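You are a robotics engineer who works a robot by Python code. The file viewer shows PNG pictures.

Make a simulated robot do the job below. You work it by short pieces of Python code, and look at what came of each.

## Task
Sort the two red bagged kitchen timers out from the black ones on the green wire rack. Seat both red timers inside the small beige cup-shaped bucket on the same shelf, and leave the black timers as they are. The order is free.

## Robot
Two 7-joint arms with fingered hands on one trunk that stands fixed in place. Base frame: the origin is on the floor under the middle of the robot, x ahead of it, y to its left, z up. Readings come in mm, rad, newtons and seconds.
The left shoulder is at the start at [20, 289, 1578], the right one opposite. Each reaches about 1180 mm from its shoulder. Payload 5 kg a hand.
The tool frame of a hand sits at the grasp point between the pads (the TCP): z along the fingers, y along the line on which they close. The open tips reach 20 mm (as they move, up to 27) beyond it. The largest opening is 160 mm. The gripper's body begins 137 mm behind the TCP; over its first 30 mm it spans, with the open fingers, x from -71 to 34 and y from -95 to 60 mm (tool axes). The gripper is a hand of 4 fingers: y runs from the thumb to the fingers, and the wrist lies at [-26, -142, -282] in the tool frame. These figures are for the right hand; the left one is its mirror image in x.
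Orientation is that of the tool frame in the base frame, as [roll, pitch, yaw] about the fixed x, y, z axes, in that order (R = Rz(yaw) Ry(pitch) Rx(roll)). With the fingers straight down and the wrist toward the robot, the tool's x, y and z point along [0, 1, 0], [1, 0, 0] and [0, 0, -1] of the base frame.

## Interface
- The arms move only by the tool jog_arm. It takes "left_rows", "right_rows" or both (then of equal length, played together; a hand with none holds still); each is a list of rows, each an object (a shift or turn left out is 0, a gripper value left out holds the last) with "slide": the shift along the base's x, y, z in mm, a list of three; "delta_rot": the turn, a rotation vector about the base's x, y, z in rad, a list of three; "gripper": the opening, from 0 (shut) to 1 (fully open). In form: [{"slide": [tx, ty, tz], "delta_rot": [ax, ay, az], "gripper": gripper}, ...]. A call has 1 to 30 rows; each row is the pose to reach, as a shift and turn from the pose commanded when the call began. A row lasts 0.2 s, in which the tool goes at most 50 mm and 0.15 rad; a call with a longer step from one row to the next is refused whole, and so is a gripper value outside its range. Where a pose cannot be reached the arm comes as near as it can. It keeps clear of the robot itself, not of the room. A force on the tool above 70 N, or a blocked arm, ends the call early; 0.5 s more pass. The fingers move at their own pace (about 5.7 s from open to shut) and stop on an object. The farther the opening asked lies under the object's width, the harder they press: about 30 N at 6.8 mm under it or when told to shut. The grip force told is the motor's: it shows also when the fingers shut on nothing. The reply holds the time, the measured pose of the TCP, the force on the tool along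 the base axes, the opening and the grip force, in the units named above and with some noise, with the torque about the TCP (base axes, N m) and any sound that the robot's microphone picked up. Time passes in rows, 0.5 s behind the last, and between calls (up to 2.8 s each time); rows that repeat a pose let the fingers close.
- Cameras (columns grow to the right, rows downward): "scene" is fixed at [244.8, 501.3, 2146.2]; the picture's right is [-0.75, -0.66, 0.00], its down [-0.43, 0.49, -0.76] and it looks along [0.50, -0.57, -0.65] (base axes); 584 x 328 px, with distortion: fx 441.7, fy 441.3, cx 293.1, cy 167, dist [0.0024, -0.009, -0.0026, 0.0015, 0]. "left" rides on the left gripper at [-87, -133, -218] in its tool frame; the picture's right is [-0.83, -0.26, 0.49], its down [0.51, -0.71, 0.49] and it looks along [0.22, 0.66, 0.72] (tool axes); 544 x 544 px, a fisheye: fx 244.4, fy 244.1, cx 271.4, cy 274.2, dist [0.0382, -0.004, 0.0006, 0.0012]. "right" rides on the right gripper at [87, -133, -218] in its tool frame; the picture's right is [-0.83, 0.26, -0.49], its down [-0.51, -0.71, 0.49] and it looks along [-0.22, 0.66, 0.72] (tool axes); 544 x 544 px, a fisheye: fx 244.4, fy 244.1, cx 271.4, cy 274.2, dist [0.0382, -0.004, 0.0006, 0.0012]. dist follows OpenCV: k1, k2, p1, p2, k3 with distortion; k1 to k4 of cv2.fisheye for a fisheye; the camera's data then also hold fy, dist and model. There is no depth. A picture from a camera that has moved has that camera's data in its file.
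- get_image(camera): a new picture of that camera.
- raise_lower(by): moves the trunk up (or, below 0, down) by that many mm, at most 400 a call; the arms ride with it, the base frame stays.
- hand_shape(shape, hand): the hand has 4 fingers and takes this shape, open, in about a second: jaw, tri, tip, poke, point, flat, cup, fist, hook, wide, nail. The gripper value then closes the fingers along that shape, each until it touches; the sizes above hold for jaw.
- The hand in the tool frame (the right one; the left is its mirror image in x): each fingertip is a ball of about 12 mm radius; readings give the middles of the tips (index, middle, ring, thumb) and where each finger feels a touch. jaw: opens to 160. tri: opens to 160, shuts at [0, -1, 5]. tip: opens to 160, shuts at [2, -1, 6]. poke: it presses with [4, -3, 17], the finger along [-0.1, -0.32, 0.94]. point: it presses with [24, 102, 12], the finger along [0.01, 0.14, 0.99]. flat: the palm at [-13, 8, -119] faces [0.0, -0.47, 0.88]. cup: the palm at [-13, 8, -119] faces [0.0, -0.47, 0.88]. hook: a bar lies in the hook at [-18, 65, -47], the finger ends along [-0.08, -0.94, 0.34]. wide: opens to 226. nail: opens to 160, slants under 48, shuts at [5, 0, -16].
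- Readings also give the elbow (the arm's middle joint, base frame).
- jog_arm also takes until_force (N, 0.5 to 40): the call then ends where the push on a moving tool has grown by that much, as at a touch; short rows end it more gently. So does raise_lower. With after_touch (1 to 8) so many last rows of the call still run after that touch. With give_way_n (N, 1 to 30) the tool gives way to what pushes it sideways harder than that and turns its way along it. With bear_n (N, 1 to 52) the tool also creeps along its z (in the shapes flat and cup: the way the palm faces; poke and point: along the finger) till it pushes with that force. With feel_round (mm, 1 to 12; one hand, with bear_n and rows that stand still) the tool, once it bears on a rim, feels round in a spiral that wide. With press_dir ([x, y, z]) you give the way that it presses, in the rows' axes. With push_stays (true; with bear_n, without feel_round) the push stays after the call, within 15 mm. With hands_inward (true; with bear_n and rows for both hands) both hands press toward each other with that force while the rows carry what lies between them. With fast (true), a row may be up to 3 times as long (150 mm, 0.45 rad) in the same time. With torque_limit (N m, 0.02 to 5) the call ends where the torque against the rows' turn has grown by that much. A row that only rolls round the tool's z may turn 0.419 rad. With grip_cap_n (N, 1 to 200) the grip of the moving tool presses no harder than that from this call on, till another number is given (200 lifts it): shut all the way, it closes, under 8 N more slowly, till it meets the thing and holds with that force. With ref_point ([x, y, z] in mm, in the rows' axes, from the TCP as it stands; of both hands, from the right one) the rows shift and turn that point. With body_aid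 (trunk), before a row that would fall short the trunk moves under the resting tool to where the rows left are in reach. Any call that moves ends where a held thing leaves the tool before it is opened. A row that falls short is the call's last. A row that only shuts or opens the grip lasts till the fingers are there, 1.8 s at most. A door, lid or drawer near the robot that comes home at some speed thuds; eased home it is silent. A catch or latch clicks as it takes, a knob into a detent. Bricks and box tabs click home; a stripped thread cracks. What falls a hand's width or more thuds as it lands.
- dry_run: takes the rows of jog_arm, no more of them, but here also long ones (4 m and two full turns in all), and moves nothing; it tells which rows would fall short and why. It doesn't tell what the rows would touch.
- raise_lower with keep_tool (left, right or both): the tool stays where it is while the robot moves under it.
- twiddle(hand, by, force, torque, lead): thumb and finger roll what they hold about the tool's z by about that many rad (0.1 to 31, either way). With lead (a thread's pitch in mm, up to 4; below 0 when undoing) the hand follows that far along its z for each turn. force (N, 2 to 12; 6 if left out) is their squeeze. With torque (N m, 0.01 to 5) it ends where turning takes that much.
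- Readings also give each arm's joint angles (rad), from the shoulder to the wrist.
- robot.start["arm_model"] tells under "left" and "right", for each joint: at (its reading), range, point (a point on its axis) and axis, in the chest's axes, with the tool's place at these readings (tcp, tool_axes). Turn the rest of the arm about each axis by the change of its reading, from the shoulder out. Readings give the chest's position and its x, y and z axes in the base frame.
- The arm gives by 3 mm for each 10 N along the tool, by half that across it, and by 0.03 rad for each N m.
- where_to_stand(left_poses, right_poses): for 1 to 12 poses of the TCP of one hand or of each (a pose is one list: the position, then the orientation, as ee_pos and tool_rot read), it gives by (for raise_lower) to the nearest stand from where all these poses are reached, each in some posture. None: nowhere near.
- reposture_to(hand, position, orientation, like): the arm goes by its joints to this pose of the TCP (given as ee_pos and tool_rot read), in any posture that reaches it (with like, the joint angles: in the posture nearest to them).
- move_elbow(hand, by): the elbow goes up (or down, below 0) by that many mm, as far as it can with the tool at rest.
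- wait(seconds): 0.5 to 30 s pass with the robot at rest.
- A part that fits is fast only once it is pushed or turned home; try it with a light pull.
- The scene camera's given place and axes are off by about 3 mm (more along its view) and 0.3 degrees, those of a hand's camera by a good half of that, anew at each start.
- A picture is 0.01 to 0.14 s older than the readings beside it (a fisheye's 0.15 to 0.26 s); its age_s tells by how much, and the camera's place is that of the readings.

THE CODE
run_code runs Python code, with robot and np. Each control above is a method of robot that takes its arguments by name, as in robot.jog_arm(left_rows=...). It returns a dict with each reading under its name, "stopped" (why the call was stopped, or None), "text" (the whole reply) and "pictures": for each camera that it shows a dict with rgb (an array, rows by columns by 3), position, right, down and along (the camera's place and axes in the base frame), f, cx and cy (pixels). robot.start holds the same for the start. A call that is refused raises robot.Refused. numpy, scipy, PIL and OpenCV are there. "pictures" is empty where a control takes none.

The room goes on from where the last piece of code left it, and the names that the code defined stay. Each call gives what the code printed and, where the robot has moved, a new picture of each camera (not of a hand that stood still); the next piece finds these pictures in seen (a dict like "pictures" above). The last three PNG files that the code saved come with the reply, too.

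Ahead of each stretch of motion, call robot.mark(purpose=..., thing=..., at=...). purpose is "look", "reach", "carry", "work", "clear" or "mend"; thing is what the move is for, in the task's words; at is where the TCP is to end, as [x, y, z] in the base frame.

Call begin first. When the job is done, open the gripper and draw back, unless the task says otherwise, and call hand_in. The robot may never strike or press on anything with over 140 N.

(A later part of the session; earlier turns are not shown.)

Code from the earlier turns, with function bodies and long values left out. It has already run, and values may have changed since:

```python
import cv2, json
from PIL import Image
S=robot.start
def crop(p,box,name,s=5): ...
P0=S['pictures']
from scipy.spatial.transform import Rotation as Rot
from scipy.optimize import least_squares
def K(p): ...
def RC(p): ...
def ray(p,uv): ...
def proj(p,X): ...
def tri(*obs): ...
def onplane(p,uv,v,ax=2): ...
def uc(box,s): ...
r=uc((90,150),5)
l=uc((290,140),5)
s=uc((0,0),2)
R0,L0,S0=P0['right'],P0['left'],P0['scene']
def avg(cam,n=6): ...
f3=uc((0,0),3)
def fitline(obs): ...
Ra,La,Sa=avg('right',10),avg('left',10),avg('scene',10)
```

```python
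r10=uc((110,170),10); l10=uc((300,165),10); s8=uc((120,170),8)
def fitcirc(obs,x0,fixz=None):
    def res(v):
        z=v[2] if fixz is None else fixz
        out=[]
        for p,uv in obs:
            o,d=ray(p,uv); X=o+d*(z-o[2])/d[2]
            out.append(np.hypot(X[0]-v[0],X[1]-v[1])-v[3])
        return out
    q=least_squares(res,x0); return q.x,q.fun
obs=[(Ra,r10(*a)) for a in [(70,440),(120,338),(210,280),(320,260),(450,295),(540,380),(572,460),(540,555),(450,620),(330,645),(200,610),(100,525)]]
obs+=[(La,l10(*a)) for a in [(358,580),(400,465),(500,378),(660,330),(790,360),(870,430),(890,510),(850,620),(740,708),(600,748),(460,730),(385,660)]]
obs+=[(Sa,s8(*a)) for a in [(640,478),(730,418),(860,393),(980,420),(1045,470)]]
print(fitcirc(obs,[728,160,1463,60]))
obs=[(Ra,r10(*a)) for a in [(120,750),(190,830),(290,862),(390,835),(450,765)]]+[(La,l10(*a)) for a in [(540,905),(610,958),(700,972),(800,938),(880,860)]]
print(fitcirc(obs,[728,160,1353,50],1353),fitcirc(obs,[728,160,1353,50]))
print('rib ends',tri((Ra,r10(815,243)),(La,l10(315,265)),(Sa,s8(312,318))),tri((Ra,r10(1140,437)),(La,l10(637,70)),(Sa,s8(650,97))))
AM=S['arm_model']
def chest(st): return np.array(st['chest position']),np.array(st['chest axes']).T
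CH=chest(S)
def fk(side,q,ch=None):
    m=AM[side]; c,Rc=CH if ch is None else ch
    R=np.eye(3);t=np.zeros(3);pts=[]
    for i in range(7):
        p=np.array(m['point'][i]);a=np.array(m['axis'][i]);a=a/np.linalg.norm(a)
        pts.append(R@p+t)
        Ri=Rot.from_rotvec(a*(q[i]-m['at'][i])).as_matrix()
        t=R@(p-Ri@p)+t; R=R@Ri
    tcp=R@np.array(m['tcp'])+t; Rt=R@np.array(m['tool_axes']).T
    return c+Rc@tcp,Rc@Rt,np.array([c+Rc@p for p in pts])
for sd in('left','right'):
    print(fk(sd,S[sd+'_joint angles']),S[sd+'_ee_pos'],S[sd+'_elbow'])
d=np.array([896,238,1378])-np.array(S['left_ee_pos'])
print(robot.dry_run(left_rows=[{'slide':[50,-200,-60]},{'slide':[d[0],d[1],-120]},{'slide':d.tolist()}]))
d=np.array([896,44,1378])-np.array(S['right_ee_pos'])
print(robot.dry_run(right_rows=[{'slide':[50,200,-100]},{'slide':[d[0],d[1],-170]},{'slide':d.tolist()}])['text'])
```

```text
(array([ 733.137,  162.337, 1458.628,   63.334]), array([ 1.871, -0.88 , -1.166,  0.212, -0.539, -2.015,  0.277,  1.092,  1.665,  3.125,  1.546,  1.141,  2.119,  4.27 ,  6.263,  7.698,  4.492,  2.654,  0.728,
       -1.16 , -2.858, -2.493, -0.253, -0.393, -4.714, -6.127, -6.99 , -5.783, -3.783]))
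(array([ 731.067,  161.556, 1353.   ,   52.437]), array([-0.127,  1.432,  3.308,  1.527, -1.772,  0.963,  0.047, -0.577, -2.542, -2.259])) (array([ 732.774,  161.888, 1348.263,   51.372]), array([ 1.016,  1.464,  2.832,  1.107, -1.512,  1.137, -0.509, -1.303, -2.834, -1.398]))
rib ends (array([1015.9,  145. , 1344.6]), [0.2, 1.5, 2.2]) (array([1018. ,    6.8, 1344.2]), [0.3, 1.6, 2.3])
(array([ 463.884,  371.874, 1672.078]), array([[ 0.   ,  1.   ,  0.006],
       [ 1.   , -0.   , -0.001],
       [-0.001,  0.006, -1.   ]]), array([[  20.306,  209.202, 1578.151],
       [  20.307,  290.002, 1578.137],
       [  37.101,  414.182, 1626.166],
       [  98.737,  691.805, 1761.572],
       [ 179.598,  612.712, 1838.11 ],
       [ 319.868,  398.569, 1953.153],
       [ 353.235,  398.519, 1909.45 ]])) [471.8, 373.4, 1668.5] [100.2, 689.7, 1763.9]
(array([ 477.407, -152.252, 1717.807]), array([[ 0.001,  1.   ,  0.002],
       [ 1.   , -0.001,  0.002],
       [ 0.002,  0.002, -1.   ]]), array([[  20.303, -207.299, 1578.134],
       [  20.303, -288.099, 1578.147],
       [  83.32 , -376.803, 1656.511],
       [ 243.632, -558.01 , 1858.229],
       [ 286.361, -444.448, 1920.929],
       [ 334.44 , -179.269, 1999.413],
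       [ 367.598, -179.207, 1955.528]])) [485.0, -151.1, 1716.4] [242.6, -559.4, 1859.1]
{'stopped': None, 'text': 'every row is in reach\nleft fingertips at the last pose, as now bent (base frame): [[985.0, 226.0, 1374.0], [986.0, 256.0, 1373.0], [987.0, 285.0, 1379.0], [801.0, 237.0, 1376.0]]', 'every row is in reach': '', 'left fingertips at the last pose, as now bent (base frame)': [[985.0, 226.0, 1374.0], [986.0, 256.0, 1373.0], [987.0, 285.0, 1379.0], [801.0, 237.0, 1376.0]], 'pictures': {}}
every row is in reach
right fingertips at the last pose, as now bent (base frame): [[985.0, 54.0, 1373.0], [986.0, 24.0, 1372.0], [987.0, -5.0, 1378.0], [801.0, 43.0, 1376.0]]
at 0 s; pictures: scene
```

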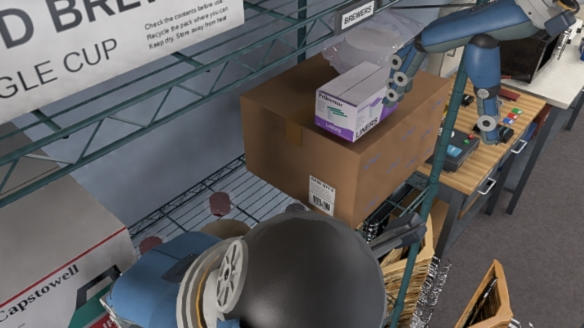

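```python
obs=[(Ra,r10(*a)) for a in [(70,440),(120,338),(210,280),(320,260),(450,295),(540,380),(572,460),(540,555),(450,620),(330,645),(200,610),(100,525)]]
obs+=[(La,l10(*a)) for a in [(358,580),(400,465),(500,378),(660,330),(790,360),(870,430),(890,510),(850,620),(740,708),(600,748),(460,730),(385,660)]]
rimobs0=obs
print(fitcirc(obs,[728,160,1463,60]))
RD=np.array([[0,1,0],[1,0,0],[0,0,-1.]]).T
def Rt(yaw,tilt=0): return Rot.from_euler('z',yaw,degrees=True).as_matrix()@Rot.from_euler('y',-tilt,degrees=True).as_matrix()@RD
def ik(side,q,X,R,ch=None):
    q=np.array(q,float)
    for _ in range(30):
        x,r_,_p=fk(side,q,ch)
        e=np.r_[(X-x)/1000,Rot.from_matrix(R@r_.T).as_rotvec()]
        if np.linalg.norm(e)<1e-4: break
        J=np.zeros((6,7))
        for i in range(7):
            dq=q.copy();dq[i]+=1e-4;x2,r2,_p=fk(side,dq,ch)
            J[:,i]=np.r_[(x2-x)/1000,Rot.from_matrix(r2@r_.T).as_rotvec()]/1e-4
        q+=np.linalg.pinv(J)@e
    return q
BOX={'iron':([590,373,1350],[890,560,1792]),'upper':([535,-500,1912],[1020,900,2300]),'carton':([606,-520,1350],[958,-106,1587]),'liners':([612,-300,1585],[735,-90,1702]),'shelf':([540,-500,1310],[1020,900,1353])}
def dbox(P,b): 
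    P=np.atleast_2d(P); return np.linalg.norm(np.maximum(0,np.maximum(np.array(b[0])-P,P-np.array(b[1]))),axis=1).min()
def clr(q,ch=None):
    x,R,p=fk('left',q,ch)
    fa=np.vstack([np.linspace(p[3],p[4],5),np.linspace(p[4],p[5],20),np.linspace(p[5],p[6],3)])
    cam=x+R@np.array([-87,-133,-218])
    return 'elbow',p[3].round(),'wrist',p[5].round(),{k:round(dbox(fa,b)) for k,b in BOX.items()},'cam',round(min(dbox(cam,b) for b in BOX.values()))
def sim(q,way):
    x0,R0_,_=fk('left',q)
    for X,R in way:
        X=np.array(X,float); rv=Rot.from_matrix(R@R0_.T).as_rotvec()
        for t in np.linspace(0,1,9)[1:]:
            q=ik('left',q,x0+(X-x0)*t,Rot.from_rotvec(rv*t).as_matrix()@R0_)
        print(X,q.round(2),*clr(q)); x0,R0_=X,R
    return q
for ya in (20,35):
    print(ya)
    sim(S['left_joint angles'],[([465,250,1630],Rt(5)),([580,170,1550],Rt(15)),([730,190,1520],Rt(ya)),([896,238,1460],Rt(ya)),([896,238,1380],Rt(ya)),([860,220,1500],Rt(ya)),([731,161,1510],Rt(10)),([731,161,1420],Rt(10)),([731,161,1500],Rt(10)),([896,44,1460],Rt(-10)),([896,44,1380],Rt(-10))])
```

```text
(array([ 732.193,  160.918, 1461.279,   64.13 ]), array([ 1.613, -1.697, -2.591, -1.74 , -2.841, -4.251, -1.651, -0.268,  0.888,  2.808,  1.532,  1.131,  2.072,  2.727,  3.418,  3.929,  0.73 , -0.448, -1.47 ,
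       -1.968, -2.354, -1.188,  1.15 ,  0.469]))
20
[ 465.  250. 1630.] [ 2.75  0.94  1.17  2.21 -1.32 -1.48  1.26] elbow [ 144.  632. 1841.] wrist [ 321.  264. 1912.] {'iron': 270, 'upper': 186, 'carton': 531, 'liners': 471, 'shelf': 548} cam 205
[ 580.  170. 1550.] [ 2.54  0.62  1.08  2.06 -1.49 -1.34  1.57] elbow [ 251.  526. 1882.] wrist [ 436.  159. 1832.] {'iron': 235, 'upper': 128, 'carton': 366, 'liners': 307, 'shelf': 441} cam 156
[ 730.  190. 1520.] [ 2.35  0.5   1.01  1.69 -1.57 -1.27  1.44] elbow [ 322.  481. 1850.] wrist [ 587.  166. 1802.] {'iron': 130, 'upper': 91, 'carton': 331, 'liners': 273, 'shelf': 405} cam 157
[ 896.  238. 1460.] [ 2.09  0.38  0.99  1.17 -1.57 -1.12  1.14] elbow [ 400.  429. 1772.] wrist [ 753.  214. 1742.] {'iron': 36, 'upper': 137, 'carton': 350, 'liners': 307, 'shelf': 345} cam 211
[ 896.  238. 1380.] [ 2.02  0.39  0.95  1.24 -1.65 -1.04  1.24] elbow [ 412.  434. 1743.] wrist [ 753.  214. 1662.] {'iron': 29, 'upper': 182, 'carton': 329, 'liners': 305, 'shelf': 265} cam 211
[ 860.  220. 1500.] [ 2.17  0.4   1.01  1.28 -1.55 -1.18  1.19] elbow [ 380.  437. 1802.] wrist [ 717.  196. 1782.] {'iron': 57, 'upper': 106, 'carton': 348, 'liners': 297, 'shelf': 385} cam 186
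[ 731.  161. 1510.] [ 2.32  0.51  1.04  1.71 -1.58 -1.18  1.32] elbow [ 329.  483. 1840.] wrist [ 586.  162. 1792.] {'iron': 127, 'upper': 101, 'carton': 318, 'liners': 262, 'shelf': 395} cam 145
[ 731.  161. 1420.] [ 2.23  0.51  0.97  1.79 -1.72 -1.1   1.46] elbow [ 350.  485. 1811.] wrist [ 586.  162. 1702.] {'iron': 115, 'upper': 153, 'carton': 283, 'liners': 254, 'shelf': 305} cam 142
[ 731.  161. 1500.] [ 2.31  0.51  1.03  1.72 -1.59 -1.17  1.33] elbow [ 331.  484. 1838.] wrist [ 586.  162. 1782.] {'iron': 125, 'upper': 108, 'carton': 313, 'liners': 261, 'shelf': 385} cam 143
[ 896.   44. 1460.] [ 1.98  0.2   1.17  1.03 -1.45 -0.99  0.68] elbow [ 433.  349. 1744.] wrist [ 760.   95. 1742.] {'iron': 98, 'upper': 157, 'carton': 224, 'liners': 187, 'shelf': 345} cam 73
[ 896.   44. 1380.] [ 1.92  0.22  1.11  1.1  -1.53 -0.9   0.78] elbow [ 443.  355. 1714.] wrist [ 760.   95. 1662.] {'iron': 92, 'upper': 202, 'carton': 197, 'liners': 186, 'shelf': 265} cam 73
35
[ 465.  250. 1630.] [ 2.75  0.94  1.17  2.21 -1.32 -1.48  1.26] elbow [ 144.  632. 1841.] wrist [ 321.  264. 1912.] {'iron': 270, 'upper': 186, 'carton': 531, 'liners': 471, 'shelf': 548} cam 205
[ 580.  170. 1550.] [ 2.54  0.62  1.08  2.06 -1.49 -1.34  1.57] elbow [ 251.  526. 1882.] wrist [ 436.  159. 1832.] {'iron': 235, 'upper': 128, 'carton': 366, 'liners': 307, 'shelf': 441} cam 156
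[ 730.  190. 1520.] [ 2.36  0.41  0.98  1.63 -1.52 -1.39  1.67] elbow [ 332.  441. 1864.] wrist [ 598.  130. 1802.] {'iron': 148, 'upper': 84, 'carton': 307, 'liners': 242, 'shelf': 405} cam 137
[ 896.  238. 1460.] [ 2.09  0.29  0.95  1.1  -1.55 -1.25  1.37] elbow [ 410.  390. 1777.] wrist [ 764.  178. 1742.] {'iron': 62, 'upper': 132, 'carton': 322, 'liners': 273, 'shelf': 345} cam 207
[ 896.  238. 1380.] [ 2.02  0.3   0.9   1.16 -1.62 -1.17  1.47] elbow [ 422.  395. 1748.] wrist [ 764.  178. 1662.] {'iron': 54, 'upper': 176, 'carton': 294, 'liners': 270, 'shelf': 265} cam 197
[ 860.  220. 1500.] [ 2.17  0.31  0.96  1.21 -1.53 -1.31  1.41] elbow [ 390.  397. 1809.] wrist [ 728.  160. 1782.] {'iron': 82, 'upper': 100, 'carton': 323, 'liners': 262, 'shelf': 385} cam 176
[ 731.  161. 1510.] [ 2.32  0.51  1.03  1.71 -1.58 -1.18  1.32] elbow [ 328.  482. 1842.] wrist [ 586.  162. 1792.] {'iron': 127, 'upper': 100, 'carton': 318, 'liners': 262, 'shelf': 395} cam 145
[ 731.  161. 1420.] [ 2.24  0.51  0.97  1.79 -1.72 -1.09  1.46] elbow [ 350.  484. 1813.] wrist [ 586.  162. 1702.] {'iron': 115, 'upper': 152, 'carton': 283, 'liners': 254, 'shelf': 305} cam 142
[ 731.  161. 1500.] [ 2.32  0.51  1.02  1.72 -1.59 -1.16  1.33] elbow [ 330.  483. 1839.] wrist [ 586.  162. 1782.] {'iron': 125, 'upper': 107, 'carton': 313, 'liners': 261, 'shelf': 385} cam 143
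[ 896.   44. 1460.] [ 1.99  0.2   1.16  1.03 -1.45 -0.99  0.68] elbow [ 433.  348. 1744.] wrist [ 760.   95. 1742.] {'iron': 99, 'upper': 157, 'carton': 224, 'liners': 187, 'shelf': 345} cam 73
[ 896.   44. 1380.] [ 1.92  0.21  1.1   1.1  -1.53 -0.89  0.78] elbow [ 443.  355. 1715.] wrist [ 760.   95. 1662.] {'iron': 92, 'upper': 202, 'carton': 197, 'liners': 186, 'shelf': 265} cam 73
at 0 s; pictures: none, as the robot has not moved
```

```python
from scipy.interpolate import PchipInterpolator
CMD={'X':np.array(S['left_ee_pos'],float),'yaw':0.,'tilt':0.}
def path(way,step=35,grip=None,nmin=3):
    W=np.array([[*CMD['X'],CMD['yaw'],CMD['tilt']]]+[list(w)+[0]*(5-len(w)) for w in way],float)
    seg=np.maximum(np.linalg.norm(np.diff(W[:,:3],axis=0),axis=1),np.linalg.norm(np.diff(W[:,3:],axis=0),axis=1)*6)
    u=np.r_[0,np.cumsum(seg)]; f=PchipInterpolator(u,W)
    n=max(nmin,int(np.ceil(u[-1]/step))+2)
    v=np.minimum(1,np.minimum(np.arange(n)+1,n-np.arange(n))/3.)
    pts=f(np.cumsum(v)/v.sum()*u[-1])
    Rs=Rt(CMD['yaw'],CMD['tilt']); rows=[]
    for p in pts:
        row={'slide':(p[:3]-CMD['X']).tolist(),'delta_rot':Rot.from_matrix(Rt(p[3],p[4])@Rs.T).as_rotvec().tolist()}
        if grip is not None: row['gripper']=grip
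        rows.append(row)
    return rows,pts
def show(o):
    global LAST; LAST=o
    print('stopped:',o['stopped'])
    print('\n'.join(t for t in o['text'].split('\n') if not t.startswith('right_') or 'ee_pos' in t))
def go(way,step=35,grip=None,**kw):
    rows,pts=path(way,step,grip)
    o=robot.jog_arm(left_rows=rows,**kw)
    CMD.update(X=pts[-1,:3].copy(),yaw=pts[-1,3],tilt=pts[-1,4])
    if o['stopped']: CMD['X']=np.array(o['left_ee_pos'])
    show(o); return o
robot.mark(purpose='reach',thing='first red bagged kitchen timer',at=[896,238,1378])
way=[(466,280,1645,4),(500,205,1600,14),(585,165,1550,25)]
rows,pts=path(way); print(pts.round())
q=np.array(S['left_joint angles'])
for p in pts: q=ik('left',q,p[:3]+[-8,-1.5,3.5],Rt(p[3]))
print(q,clr(q))
o=go(way)
if not o['stopped']: show(robot.hand_shape(shape='tip',hand='left'))
```

```text
[[ 470.  362. 1667.    0.    0.]
 [ 468.  340. 1663.    1.    0.]
 [ 466.  308. 1654.    2.    0.]
 [ 466.  278. 1644.    4.    0.]
 [ 473.  248. 1630.    7.    0.]
 [ 487.  221. 1613.   11.    0.]
 [ 504.  201. 1596.   15.    0.]
 [ 525.  185. 1581.   18.    0.]
 [ 553.  173. 1565.   22.    0.]
 [ 574.  167. 1555.   24.    0.]
 [ 585.  165. 1550.   25.    0.]]
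[ 2.562  0.536  1.055  2.023 -1.437 -1.411  1.732] ('elbow', array([ 254.,  493., 1903.]), 'wrist', array([ 437.,  127., 1835.]), {'iron': 251, 'upper': 124, 'carton': 350, 'liners': 287, 'shelf': 445}, 'cam', 147)
stopped: None
time: 3.7
left_ee_pos: [584.3, 164.0, 1551.6]
left_tool_rot: [3.139, 0.0, 2.005]
left_wrist_force: [0.2, -1.3, 0.1]
left_torque: [-0.02, 0.01, 0.02]
left_finger_gap: 159.6
left_finger_force: 0.1
left_shape: jaw
left_fingertips: [[-11.2, 90.9, 5.1], [19.1, 92.2, 5.8], [48.2, 93.2, -0.6], [-0.3, -93.4, 2.8]]
left_joint angles: [2.505, 0.569, 1.133, 2.033, -1.478, -1.477, 1.744]
left_elbow: [266.4, 504.7, 1885.5]
right_ee_pos: [485.2, -153.0, 1717.0]
left joints allow a turn about the tool's z of: [4.014, -2.443]
trunk travel left (down, up): [-580.0, 110.0]
chest position: [9.2, -0.2, 1578.6]
chest axes: [[1.0, 0.0, -0.0058], [0.0, 1.0, 0.0003], [0.0058, -0.0003, 1.0]]
stopped: None
time: 4.6
left_ee_pos: [584.4, 163.9, 1551.9]
left_tool_rot: [3.14, 0.0, 2.006]
left_wrist_force: [0.2, -0.5, 0.4]
left_torque: [0.05, -0.04, 0.02]
left_finger_gap: 159.9
left_finger_force: 0.0
left_shape: tip
left_fingertips: [[0.7, 92.5, 3.9], [15.4, -4.5, -67.1], [45.1, -11.6, -84.4], [-0.3, -93.4, 2.8]]
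left_joint angles: [2.506, 0.569, 1.133, 2.032, -1.477, -1.478, 1.744]
left_elbow: [265.3, 502.1, 1886.6]
right_ee_pos: [485.3, -153.1, 1717.0]
trunk travel left (down, up): [-580.0, 110.0]
chest position: [9.2, -0.3, 1578.6]
chest axes: [[1.0, 0.0, -0.0058], [0.0, 1.0, 0.0003], [0.0058, -0.0003, 1.0]]
at 5 s; pictures: scene, left
```

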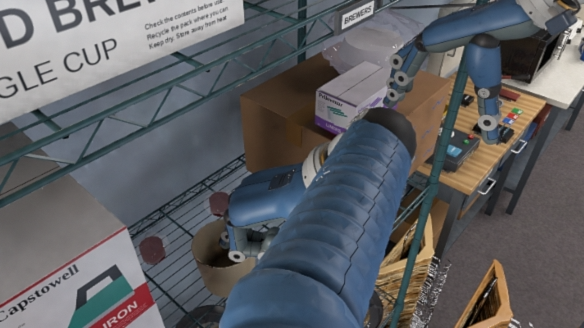

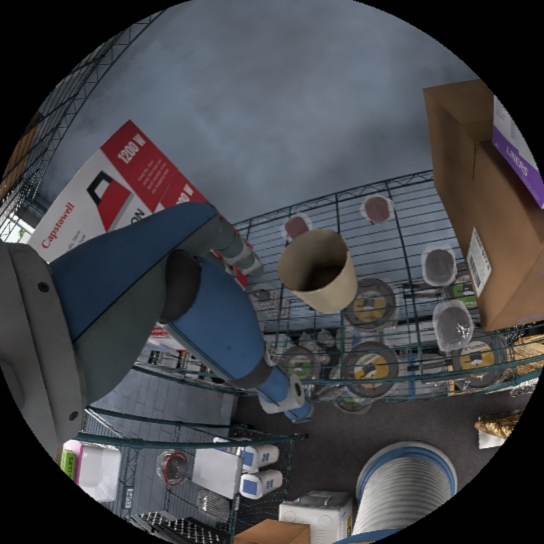

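```python
ST1=LAST
R1,L1,S1=avg('right',8),avg('left',8),avg('scene',8)
crop(R1,(0,60,330,400),'r.png',4)
crop(L1,(265,180,405,325),'l.png',8)
crop(S1,(120,170,290,310),'s.png',7)
ch=chest(ST1); x,R_,p=fk('left',ST1['left_joint angles'],ch); print(x,p.round(),proj(S1,p[3:]), (p[3:]-S1['position'])@S1['along'])
```

```text
[ 575.944  161.589 1557.412] [[  21.  206. 1580.]
 [  21.  286. 1580.]
 [  89.  359. 1671.]
 [ 267.  501. 1888.]
 [ 338.  384. 1888.]
 [ 434.  125. 1838.]
 [ 464.  139. 1795.]] [[254.349 615.898]
 [306.934 320.98 ]
 [387.591 139.759]
 [355.372 163.36 ]] [179.652 281.712 509.486 545.187]
at 5 s; pictures: r.png, l.png, s.png
```

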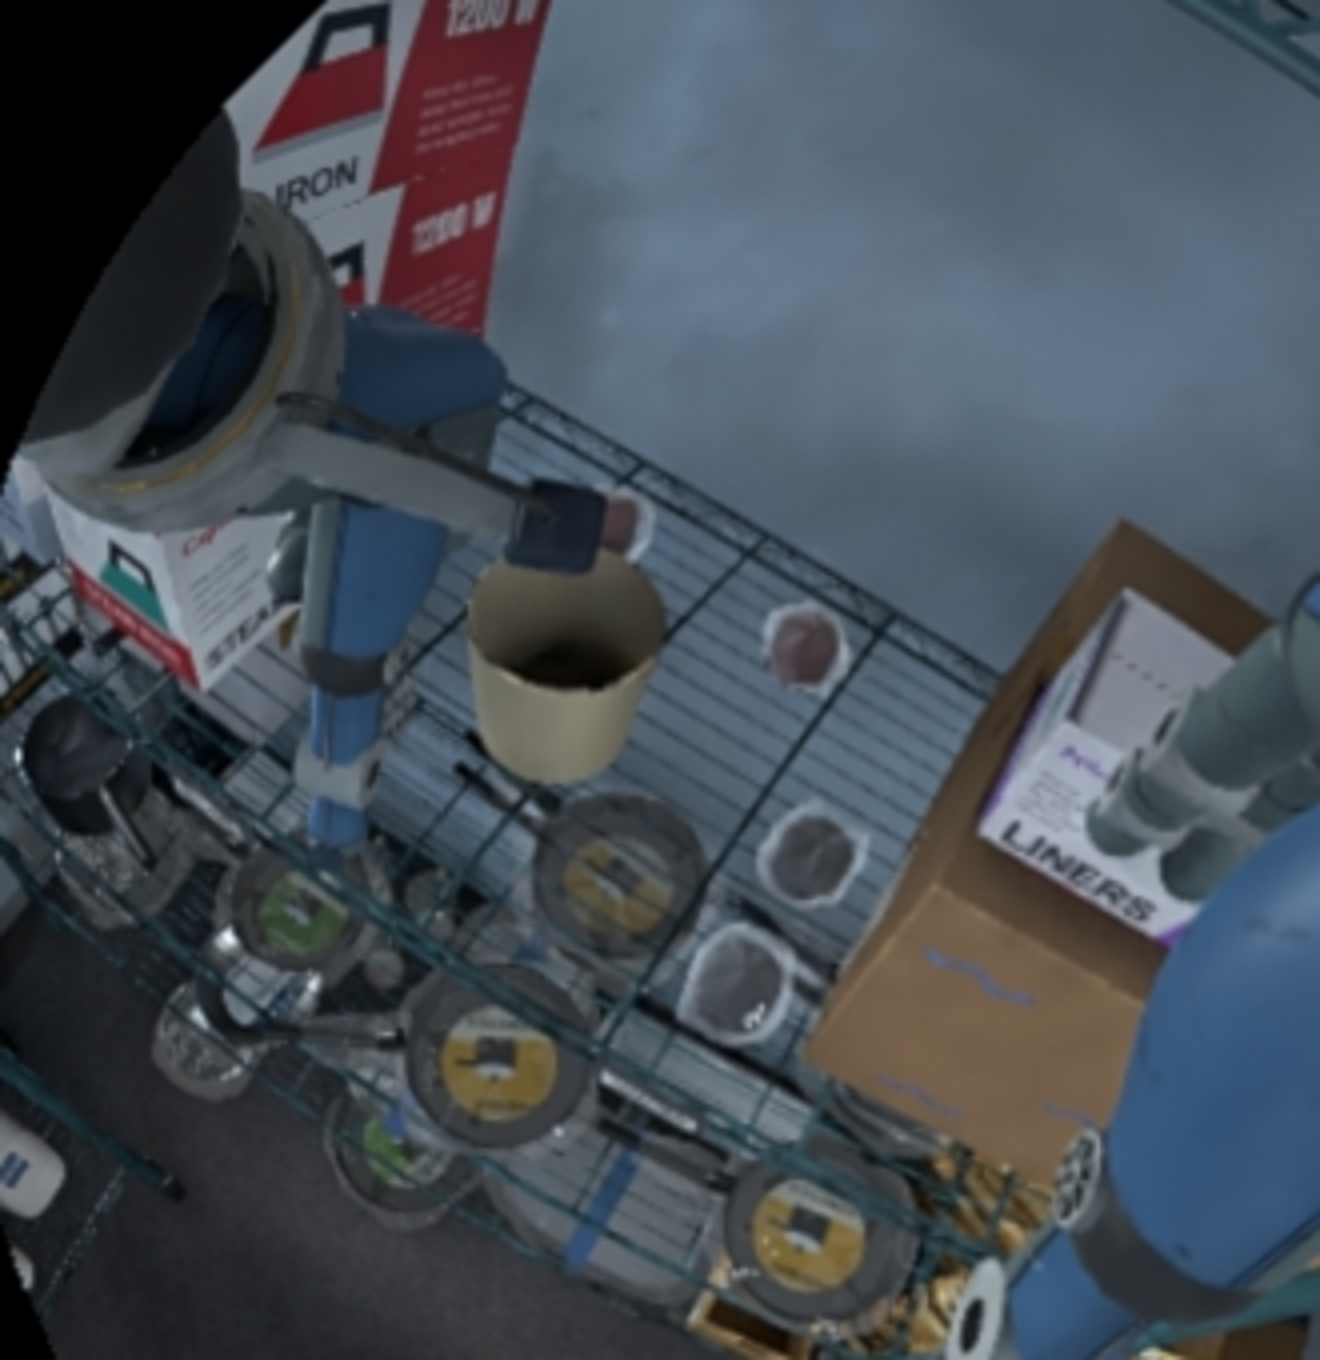

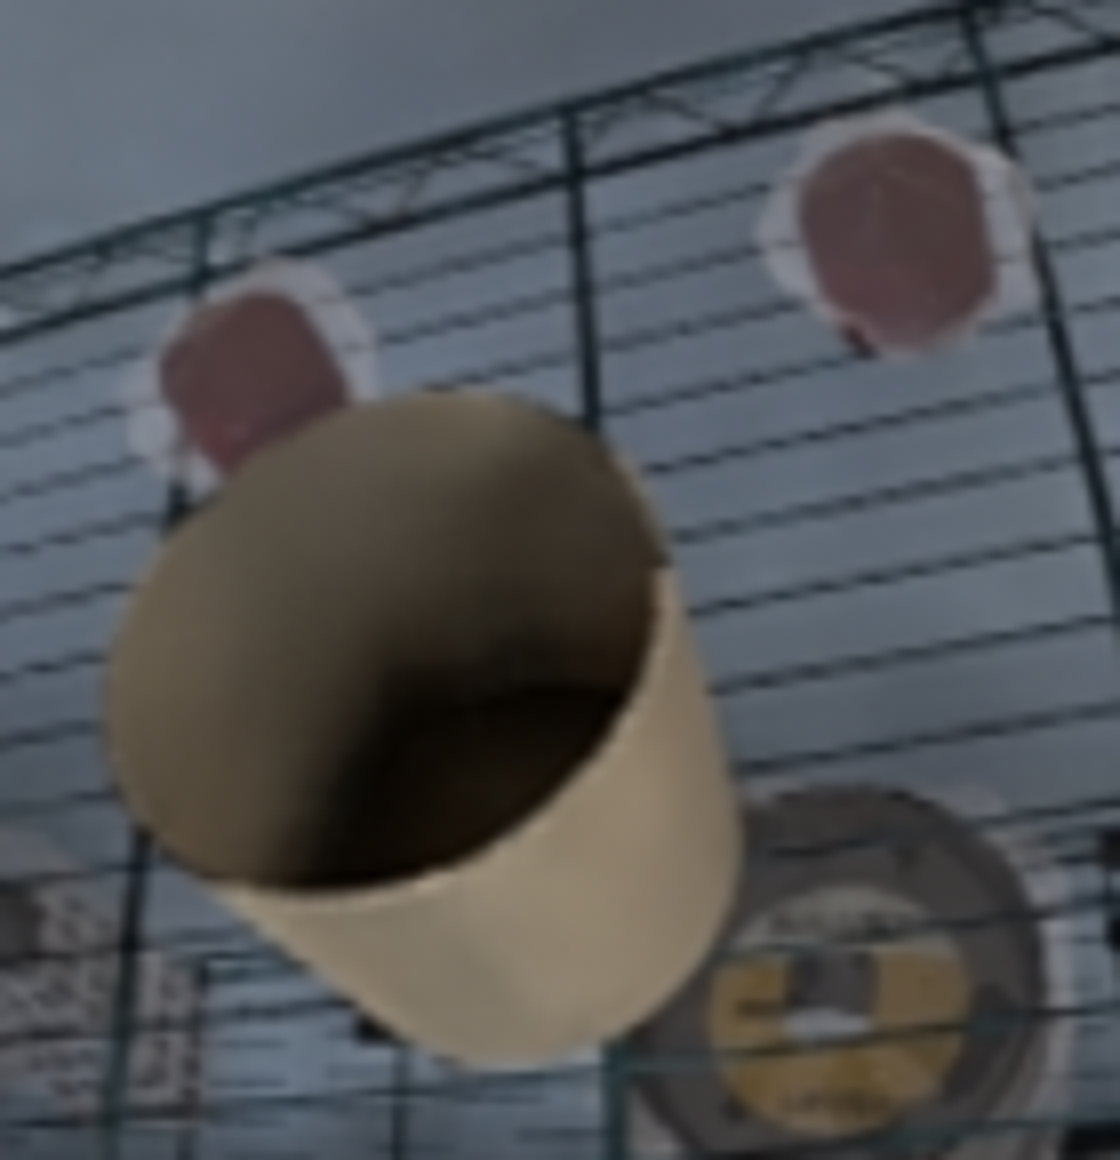

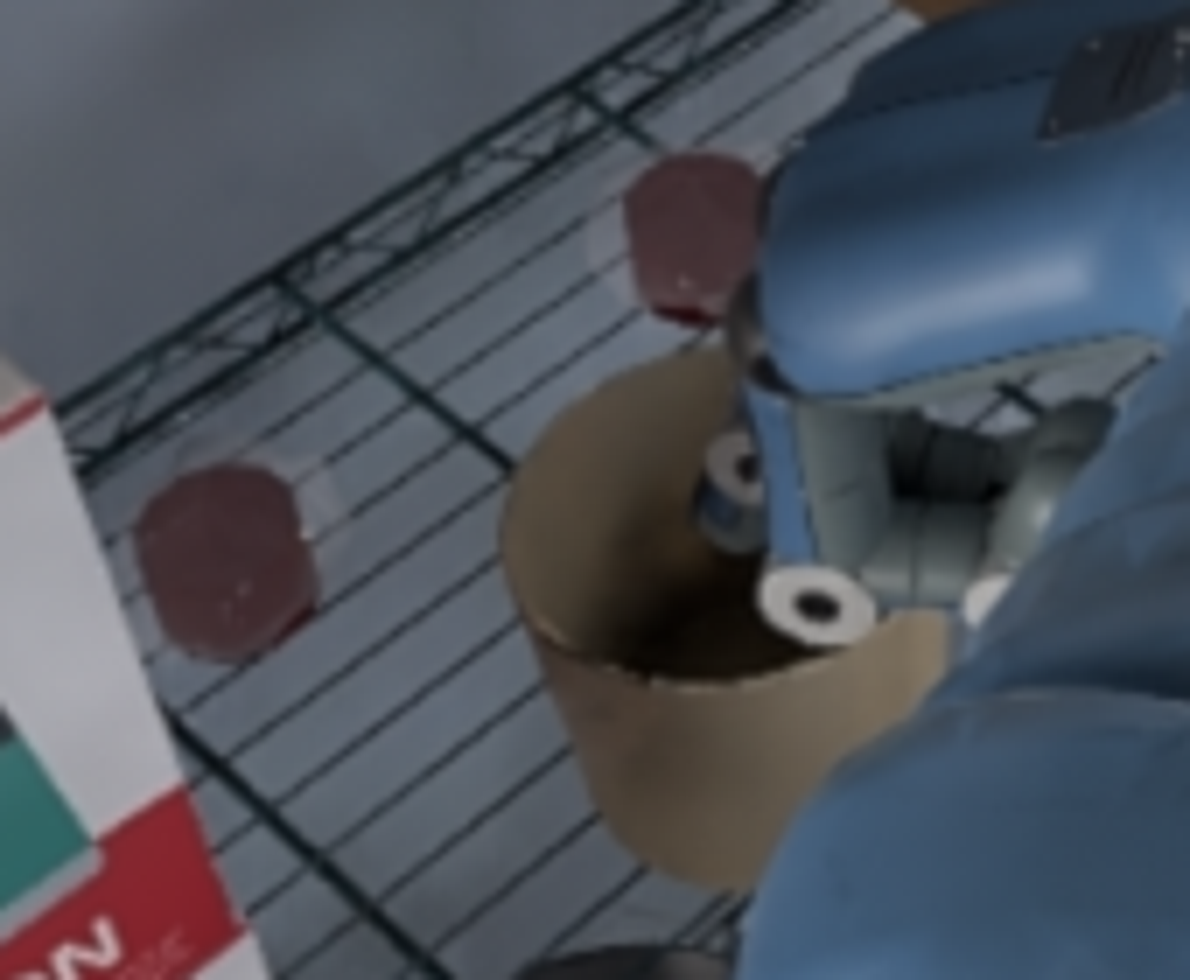

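```python
l8=uc((265,180),8); s7=uc((120,170),7)
for p in (Ra,R0,R1): p['cam']='right'
for p in (La,L0,L1): p['cam']='left'
for p in (Sa,S0,S1): p['cam']='scene'
PTS={'A':[(La,l10(195,542)),(S1,s7(227,562)),(Ra,r10(415,222))],
 'B':[(La,l10(727,233)),(Sa,s8(800,272)),(Ra,r10(912,527)),(L1,l8(897,243))],
 'rib1':[(Ra,r10(815,243)),(La,l10(315,265)),(Sa,s8(312,318)),(L1,l8(568,110))],
 'rib2':[(Ra,r10(1140,437)),(La,l10(637,70)),(Sa,s8(650,97)),(L1,l8(966,12))],
 'rib0':[(Ra,r10(512,65)),(La,l10(0,460)),(L1,l8(204,214))],
 'boxtop':[(R0,r(728,662)),(L0,l(990,28)),(S0,s(722,308))],
 'boxback':[(R0,f3(843,570)),(L0,f3(1153,302)),(S0,s(481,193))],
 'boxbot':[(R0,r(562,868)),(L0,l(937,418))]}
RIM=rimobs0+[(L1,l8(*a)) for a in [(104,700),(150,560),(270,445),(440,388),(580,425),(668,555),(650,700),(560,810),(430,880),(290,900),(170,850)]]+[(S1,s7(*a)) for a in [(690,352),(590,388),(520,460),(499,540),(530,620),(610,670),(720,687),(820,665)]]
CI={'left':0,'right':1,'scene':2}
def corr(p,c):
    e=c[CI[p['cam']]]; q=dict(p); R=RC(p); q['position']=p['position']+R@e[:3]
    R2=R@Rot.from_rotvec(e[3:]/1000).as_matrix(); q['right'],q['down'],q['along']=R2.T; return q
def bundle():
    names=list(PTS); x0=np.r_[np.zeros(18),[731,161,1461,63],np.concatenate([tri(*PTS[n])[0] for n in names])]
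    def res(v):
        c=v[:18].reshape(3,6); out=list((c/np.array([[1.6]*3+[2.8]*3]*2+[[3,3,5,5,5,5]])).ravel())
        for i,n in enumerate(names):
            for p,uv in PTS[n]: out+=list((proj(corr(p,c),v[22+3*i:25+3*i])[0]-uv)/0.6)
        th=np.linspace(0,2*np.pi,720); C=np.c_[v[18]+v[21]*np.cos(th),v[19]+v[21]*np.sin(th),th*0+v[20]]
        for p,uv in RIM:
            o,d=ray(corr(p,c),uv); X=o+d*(v[20]-o[2])/d[2]
            out.append((np.hypot(X[0]-v[18],X[1]-v[19])-v[21])/(np.linalg.norm(X-o)/p['f']*0.9))
        return np.array(out)
    q=least_squares(res,x0); v=q.x
    print('cam',v[:18].reshape(3,6)); print('rim',v[18:22]); 
    for i,n in enumerate(names): print(n,v[22+3*i:25+3*i])
    print(q.fun[18:].round(1)); return v[:18].reshape(3,6)
CC=bundle()
CH=chest(ST1)
off=np.array([-8,-2,4])
for ya in (50,60):
    sim(ST1['left_joint angles'],[(np.array(a)+off,Rt(b)) for a,b in [([740,190,1520],40),([896,238,1460],ya),([896,238,1378],ya),([870,226,1490],ya),([731,161,1510],ya),([731,161,1420],ya)]])
```

```text
cam [[ 0.177  0.055 -0.805 -3.391  2.638  1.858]
 [ 1.619  0.401  1.251 -3.243  2.919  1.577]
 [-0.545  0.03   2.401  5.377  0.003  2.264]]
rim [ 737.287  158.857 1453.328   64.802]
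A [ 902.866  237.161 1365.755]
B [ 899.977   39.815 1364.876]
rib1 [1024.453  139.962 1337.124]
rib2 [1026.142    0.613 1335.96 ]
rib0 [1013.513  272.596 1346.13 ]
boxtop [ 610.099 -114.58  1583.158]
boxback [ 962.861 -112.996 1580.72 ]
boxbot [ 612.06  -114.636 1347.327]
[ 0.   0.9  0.  -0.4  0.2 -0.3  0.3  0.5  0.2  0.2 -0.1  0.4 -0.3 -0.8  0.3  0.2  0.4  0.5 -0.  -0.1 -0.5 -0.3 -0.   0.3  0.3  1.1  0.2  0.1 -0.3 -1.2 -0.
 -0.1  0.2  0.2 -0.  -0.2  0.3 -0.5  1.4 -0.2 -0.9  0.8 -0.9  0.9 -0.2  0.2 -0.  -1.2 -0.3  0.8 -0.6 -0.6  0.6 -0.3 -0.3  0.2 -0.3 -1.2 -0.5 -0.4 -0.3  0.4
 -0.1  0.   0.5  0.5  0.7  1.3  0.4  0.3  0.1 -0.  -0.3  0.   0.8  0.1 -0.1 -0.  -0.4 -0.2 -0.8 -0.2  1.1  0.5 -0.5 -0.2 -0.4 -0.9  0.4  0.5  0.4  0.3 -0.6
 -0.4 -0.1]
[ 732.  188. 1524.] [ 2.32  0.4   1.03  1.6  -1.53 -1.48  1.73] elbow [ 344.  433. 1855.] wrist [ 606.  117. 1806.] {'iron': 147, 'upper': 81, 'carton': 300, 'liners': 231, 'shelf': 409} cam 132
[ 888.  236. 1464.] [ 2.06  0.22  0.96  1.01 -1.56 -1.42  1.56] elbow [ 421.  356. 1771.] wrist [ 776.  144. 1746.] {'iron': 83, 'upper': 134, 'carton': 296, 'liners': 242, 'shelf': 349} cam 207
[ 888.  236. 1382.] [ 1.99  0.23  0.93  1.08 -1.61 -1.35  1.67] elbow [ 433.  363. 1740.] wrist [ 776.  144. 1664.] {'iron': 74, 'upper': 180, 'carton': 262, 'liners': 238, 'shelf': 267} cam 185
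[ 862.  224. 1494.] [ 2.12  0.24  0.98  1.1  -1.54 -1.47  1.6 ] elbow [ 407.  363. 1796.] wrist [ 750.  132. 1776.] {'iron': 94, 'upper': 108, 'carton': 301, 'liners': 234, 'shelf': 379} cam 190
[ 723.  159. 1514.] [ 2.3   0.3   1.03  1.54 -1.47 -1.57  1.91] elbow [ 359.  390. 1857.] wrist [ 611.   67. 1796.] {'iron': 166, 'upper': 83, 'carton': 258, 'liners': 183, 'shelf': 399} cam 96
[ 723.  159. 1424.] [ 2.21  0.3   0.97  1.63 -1.55 -1.48  2.03] elbow [ 382.  390. 1826.] wrist [ 611.   67. 1706.] {'iron': 141, 'upper': 127, 'carton': 209, 'liners': 157, 'shelf': 309} cam 91
[ 732.  188. 1524.] [ 2.32  0.4   1.03  1.6  -1.53 -1.48  1.73] elbow [ 344.  433. 1855.] wrist [ 606.  117. 1806.] {'iron': 147, 'upper': 81, 'carton': 300, 'liners': 231, 'shelf': 409} cam 132
[ 888.  236. 1464.] [ 2.03  0.15  0.94  0.89 -1.52 -1.52  1.66] elbow [ 430.  324. 1761.] wrist [ 794.  126. 1746.] {'iron': 103, 'upper': 141, 'carton': 281, 'liners': 228, 'shelf': 349} cam 206
[ 888.  236. 1382.] [ 1.96  0.17  0.91  0.97 -1.56 -1.44  1.76] elbow [ 441.  333. 1731.] wrist [ 794.  126. 1664.] {'iron': 95, 'upper': 187, 'carton': 244, 'liners': 224, 'shelf': 267} cam 184
[ 862.  224. 1494.] [ 2.1   0.17  0.96  0.98 -1.5  -1.56  1.7 ] elbow [ 416.  333. 1787.] wrist [ 768.  114. 1776.] {'iron': 109, 'upper': 113, 'carton': 288, 'liners': 219, 'shelf': 379} cam 200
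[ 723.  159. 1514.] [ 2.28  0.24  1.02  1.46 -1.42 -1.65  2.02] elbow [ 368.  365. 1854.] wrist [ 629.   49. 1796.] {'iron': 170, 'upper': 80, 'carton': 247, 'liners': 168, 'shelf': 399} cam 95
[ 723.  159. 1424.] [ 2.2   0.25  0.97  1.55 -1.48 -1.57  2.14] elbow [ 390.  367. 1822.] wrist [ 629.   49. 1706.] {'iron': 146, 'upper': 124, 'carton': 195, 'liners': 139, 'shelf': 309} cam 90
at 5 s; pictures: none, as the robot has not moved
```

```python
robot.mark(purpose='reach',thing='first red bagged kitchen timer',at=[900,237,1378])
way=[(730,188,1518,41),(850,224,1497,53),(900,237,1445,56)]
rows,pts=path(way,30,0.66)
print(robot.dry_run(left_rows=rows)['text'])
o=go(way,30,0.66)
print(clr(o['left_joint angles'],chest(o)))
```

```text
every row is in reach
left fingertips at the last pose, as now bent (base frame): [[949.0, 311.0, 1442.0], [882.0, 240.0, 1513.0], [855.0, 252.0, 1530.0], [846.0, 158.0, 1443.0]]
stopped: None
time: 9.1
left_ee_pos: [897.5, 235.4, 1446.0]
left_tool_rot: [-3.139, -0.001, 2.545]
left_wrist_force: [-0.2, 0.1, -0.2]
left_torque: [-0.03, 0.06, 0.01]
left_finger_gap: 105.5
left_finger_force: 0.2
left_shape: tip
left_fingertips: [[-0.1, 64.8, 5.8], [16.0, -6.1, -72.9], [44.8, -10.6, -86.1], [0.4, -66.0, 5.2]]
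left_joint angles: [2.042, 0.18, 0.944, 0.962, -1.538, -1.466, 1.639]
left_elbow: [425.9, 342.0, 1761.9]
right_ee_pos: [485.3, -154.3, 1715.4]
left joints allow a turn about the tool's z of: [2.094, -0.349]
trunk travel left (down, up): [-580.0, 110.0]
chest position: [13.0, -0.3, 1577.3]
chest axes: [[1.0, 0.0, -0.0077], [0.0, 1.0, 0.0006], [0.0077, -0.0006, 1.0]]
('elbow', array([ 431.,  339., 1762.]), 'wrist', array([ 789.,  132., 1733.]), {'iron': 92, 'upper': 145, 'carton': 279, 'liners': 231, 'shelf': 336}, 'cam', 200)
at 9 s; pictures: scene, left
```

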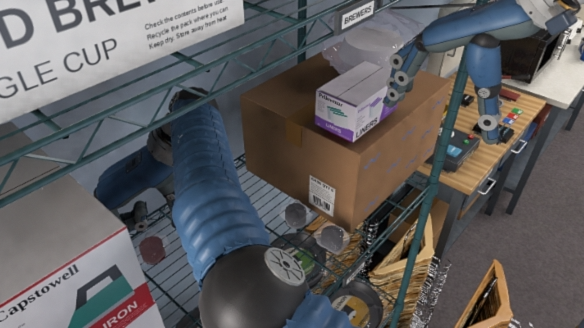

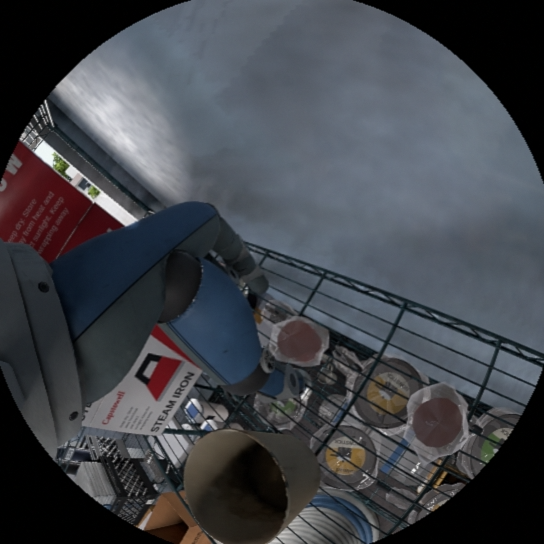

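```python
ST2=LAST
R2,L2,S2=avg('right',8),avg('left',8),avg('scene',8)
R2['cam']='right';L2['cam']='left';S2['cam']='scene'
crop(L2,(230,250,510,480),'l.png',5)
crop(L2,(170,415,335,544),'l2.png',7)
crop(R2,(90,60,260,270),'r.png',6)
print(L2['position'])
```

```text
[ 895.8   77.9 1665.2]
at 9 s; pictures: l.png, l2.png, r.png
```

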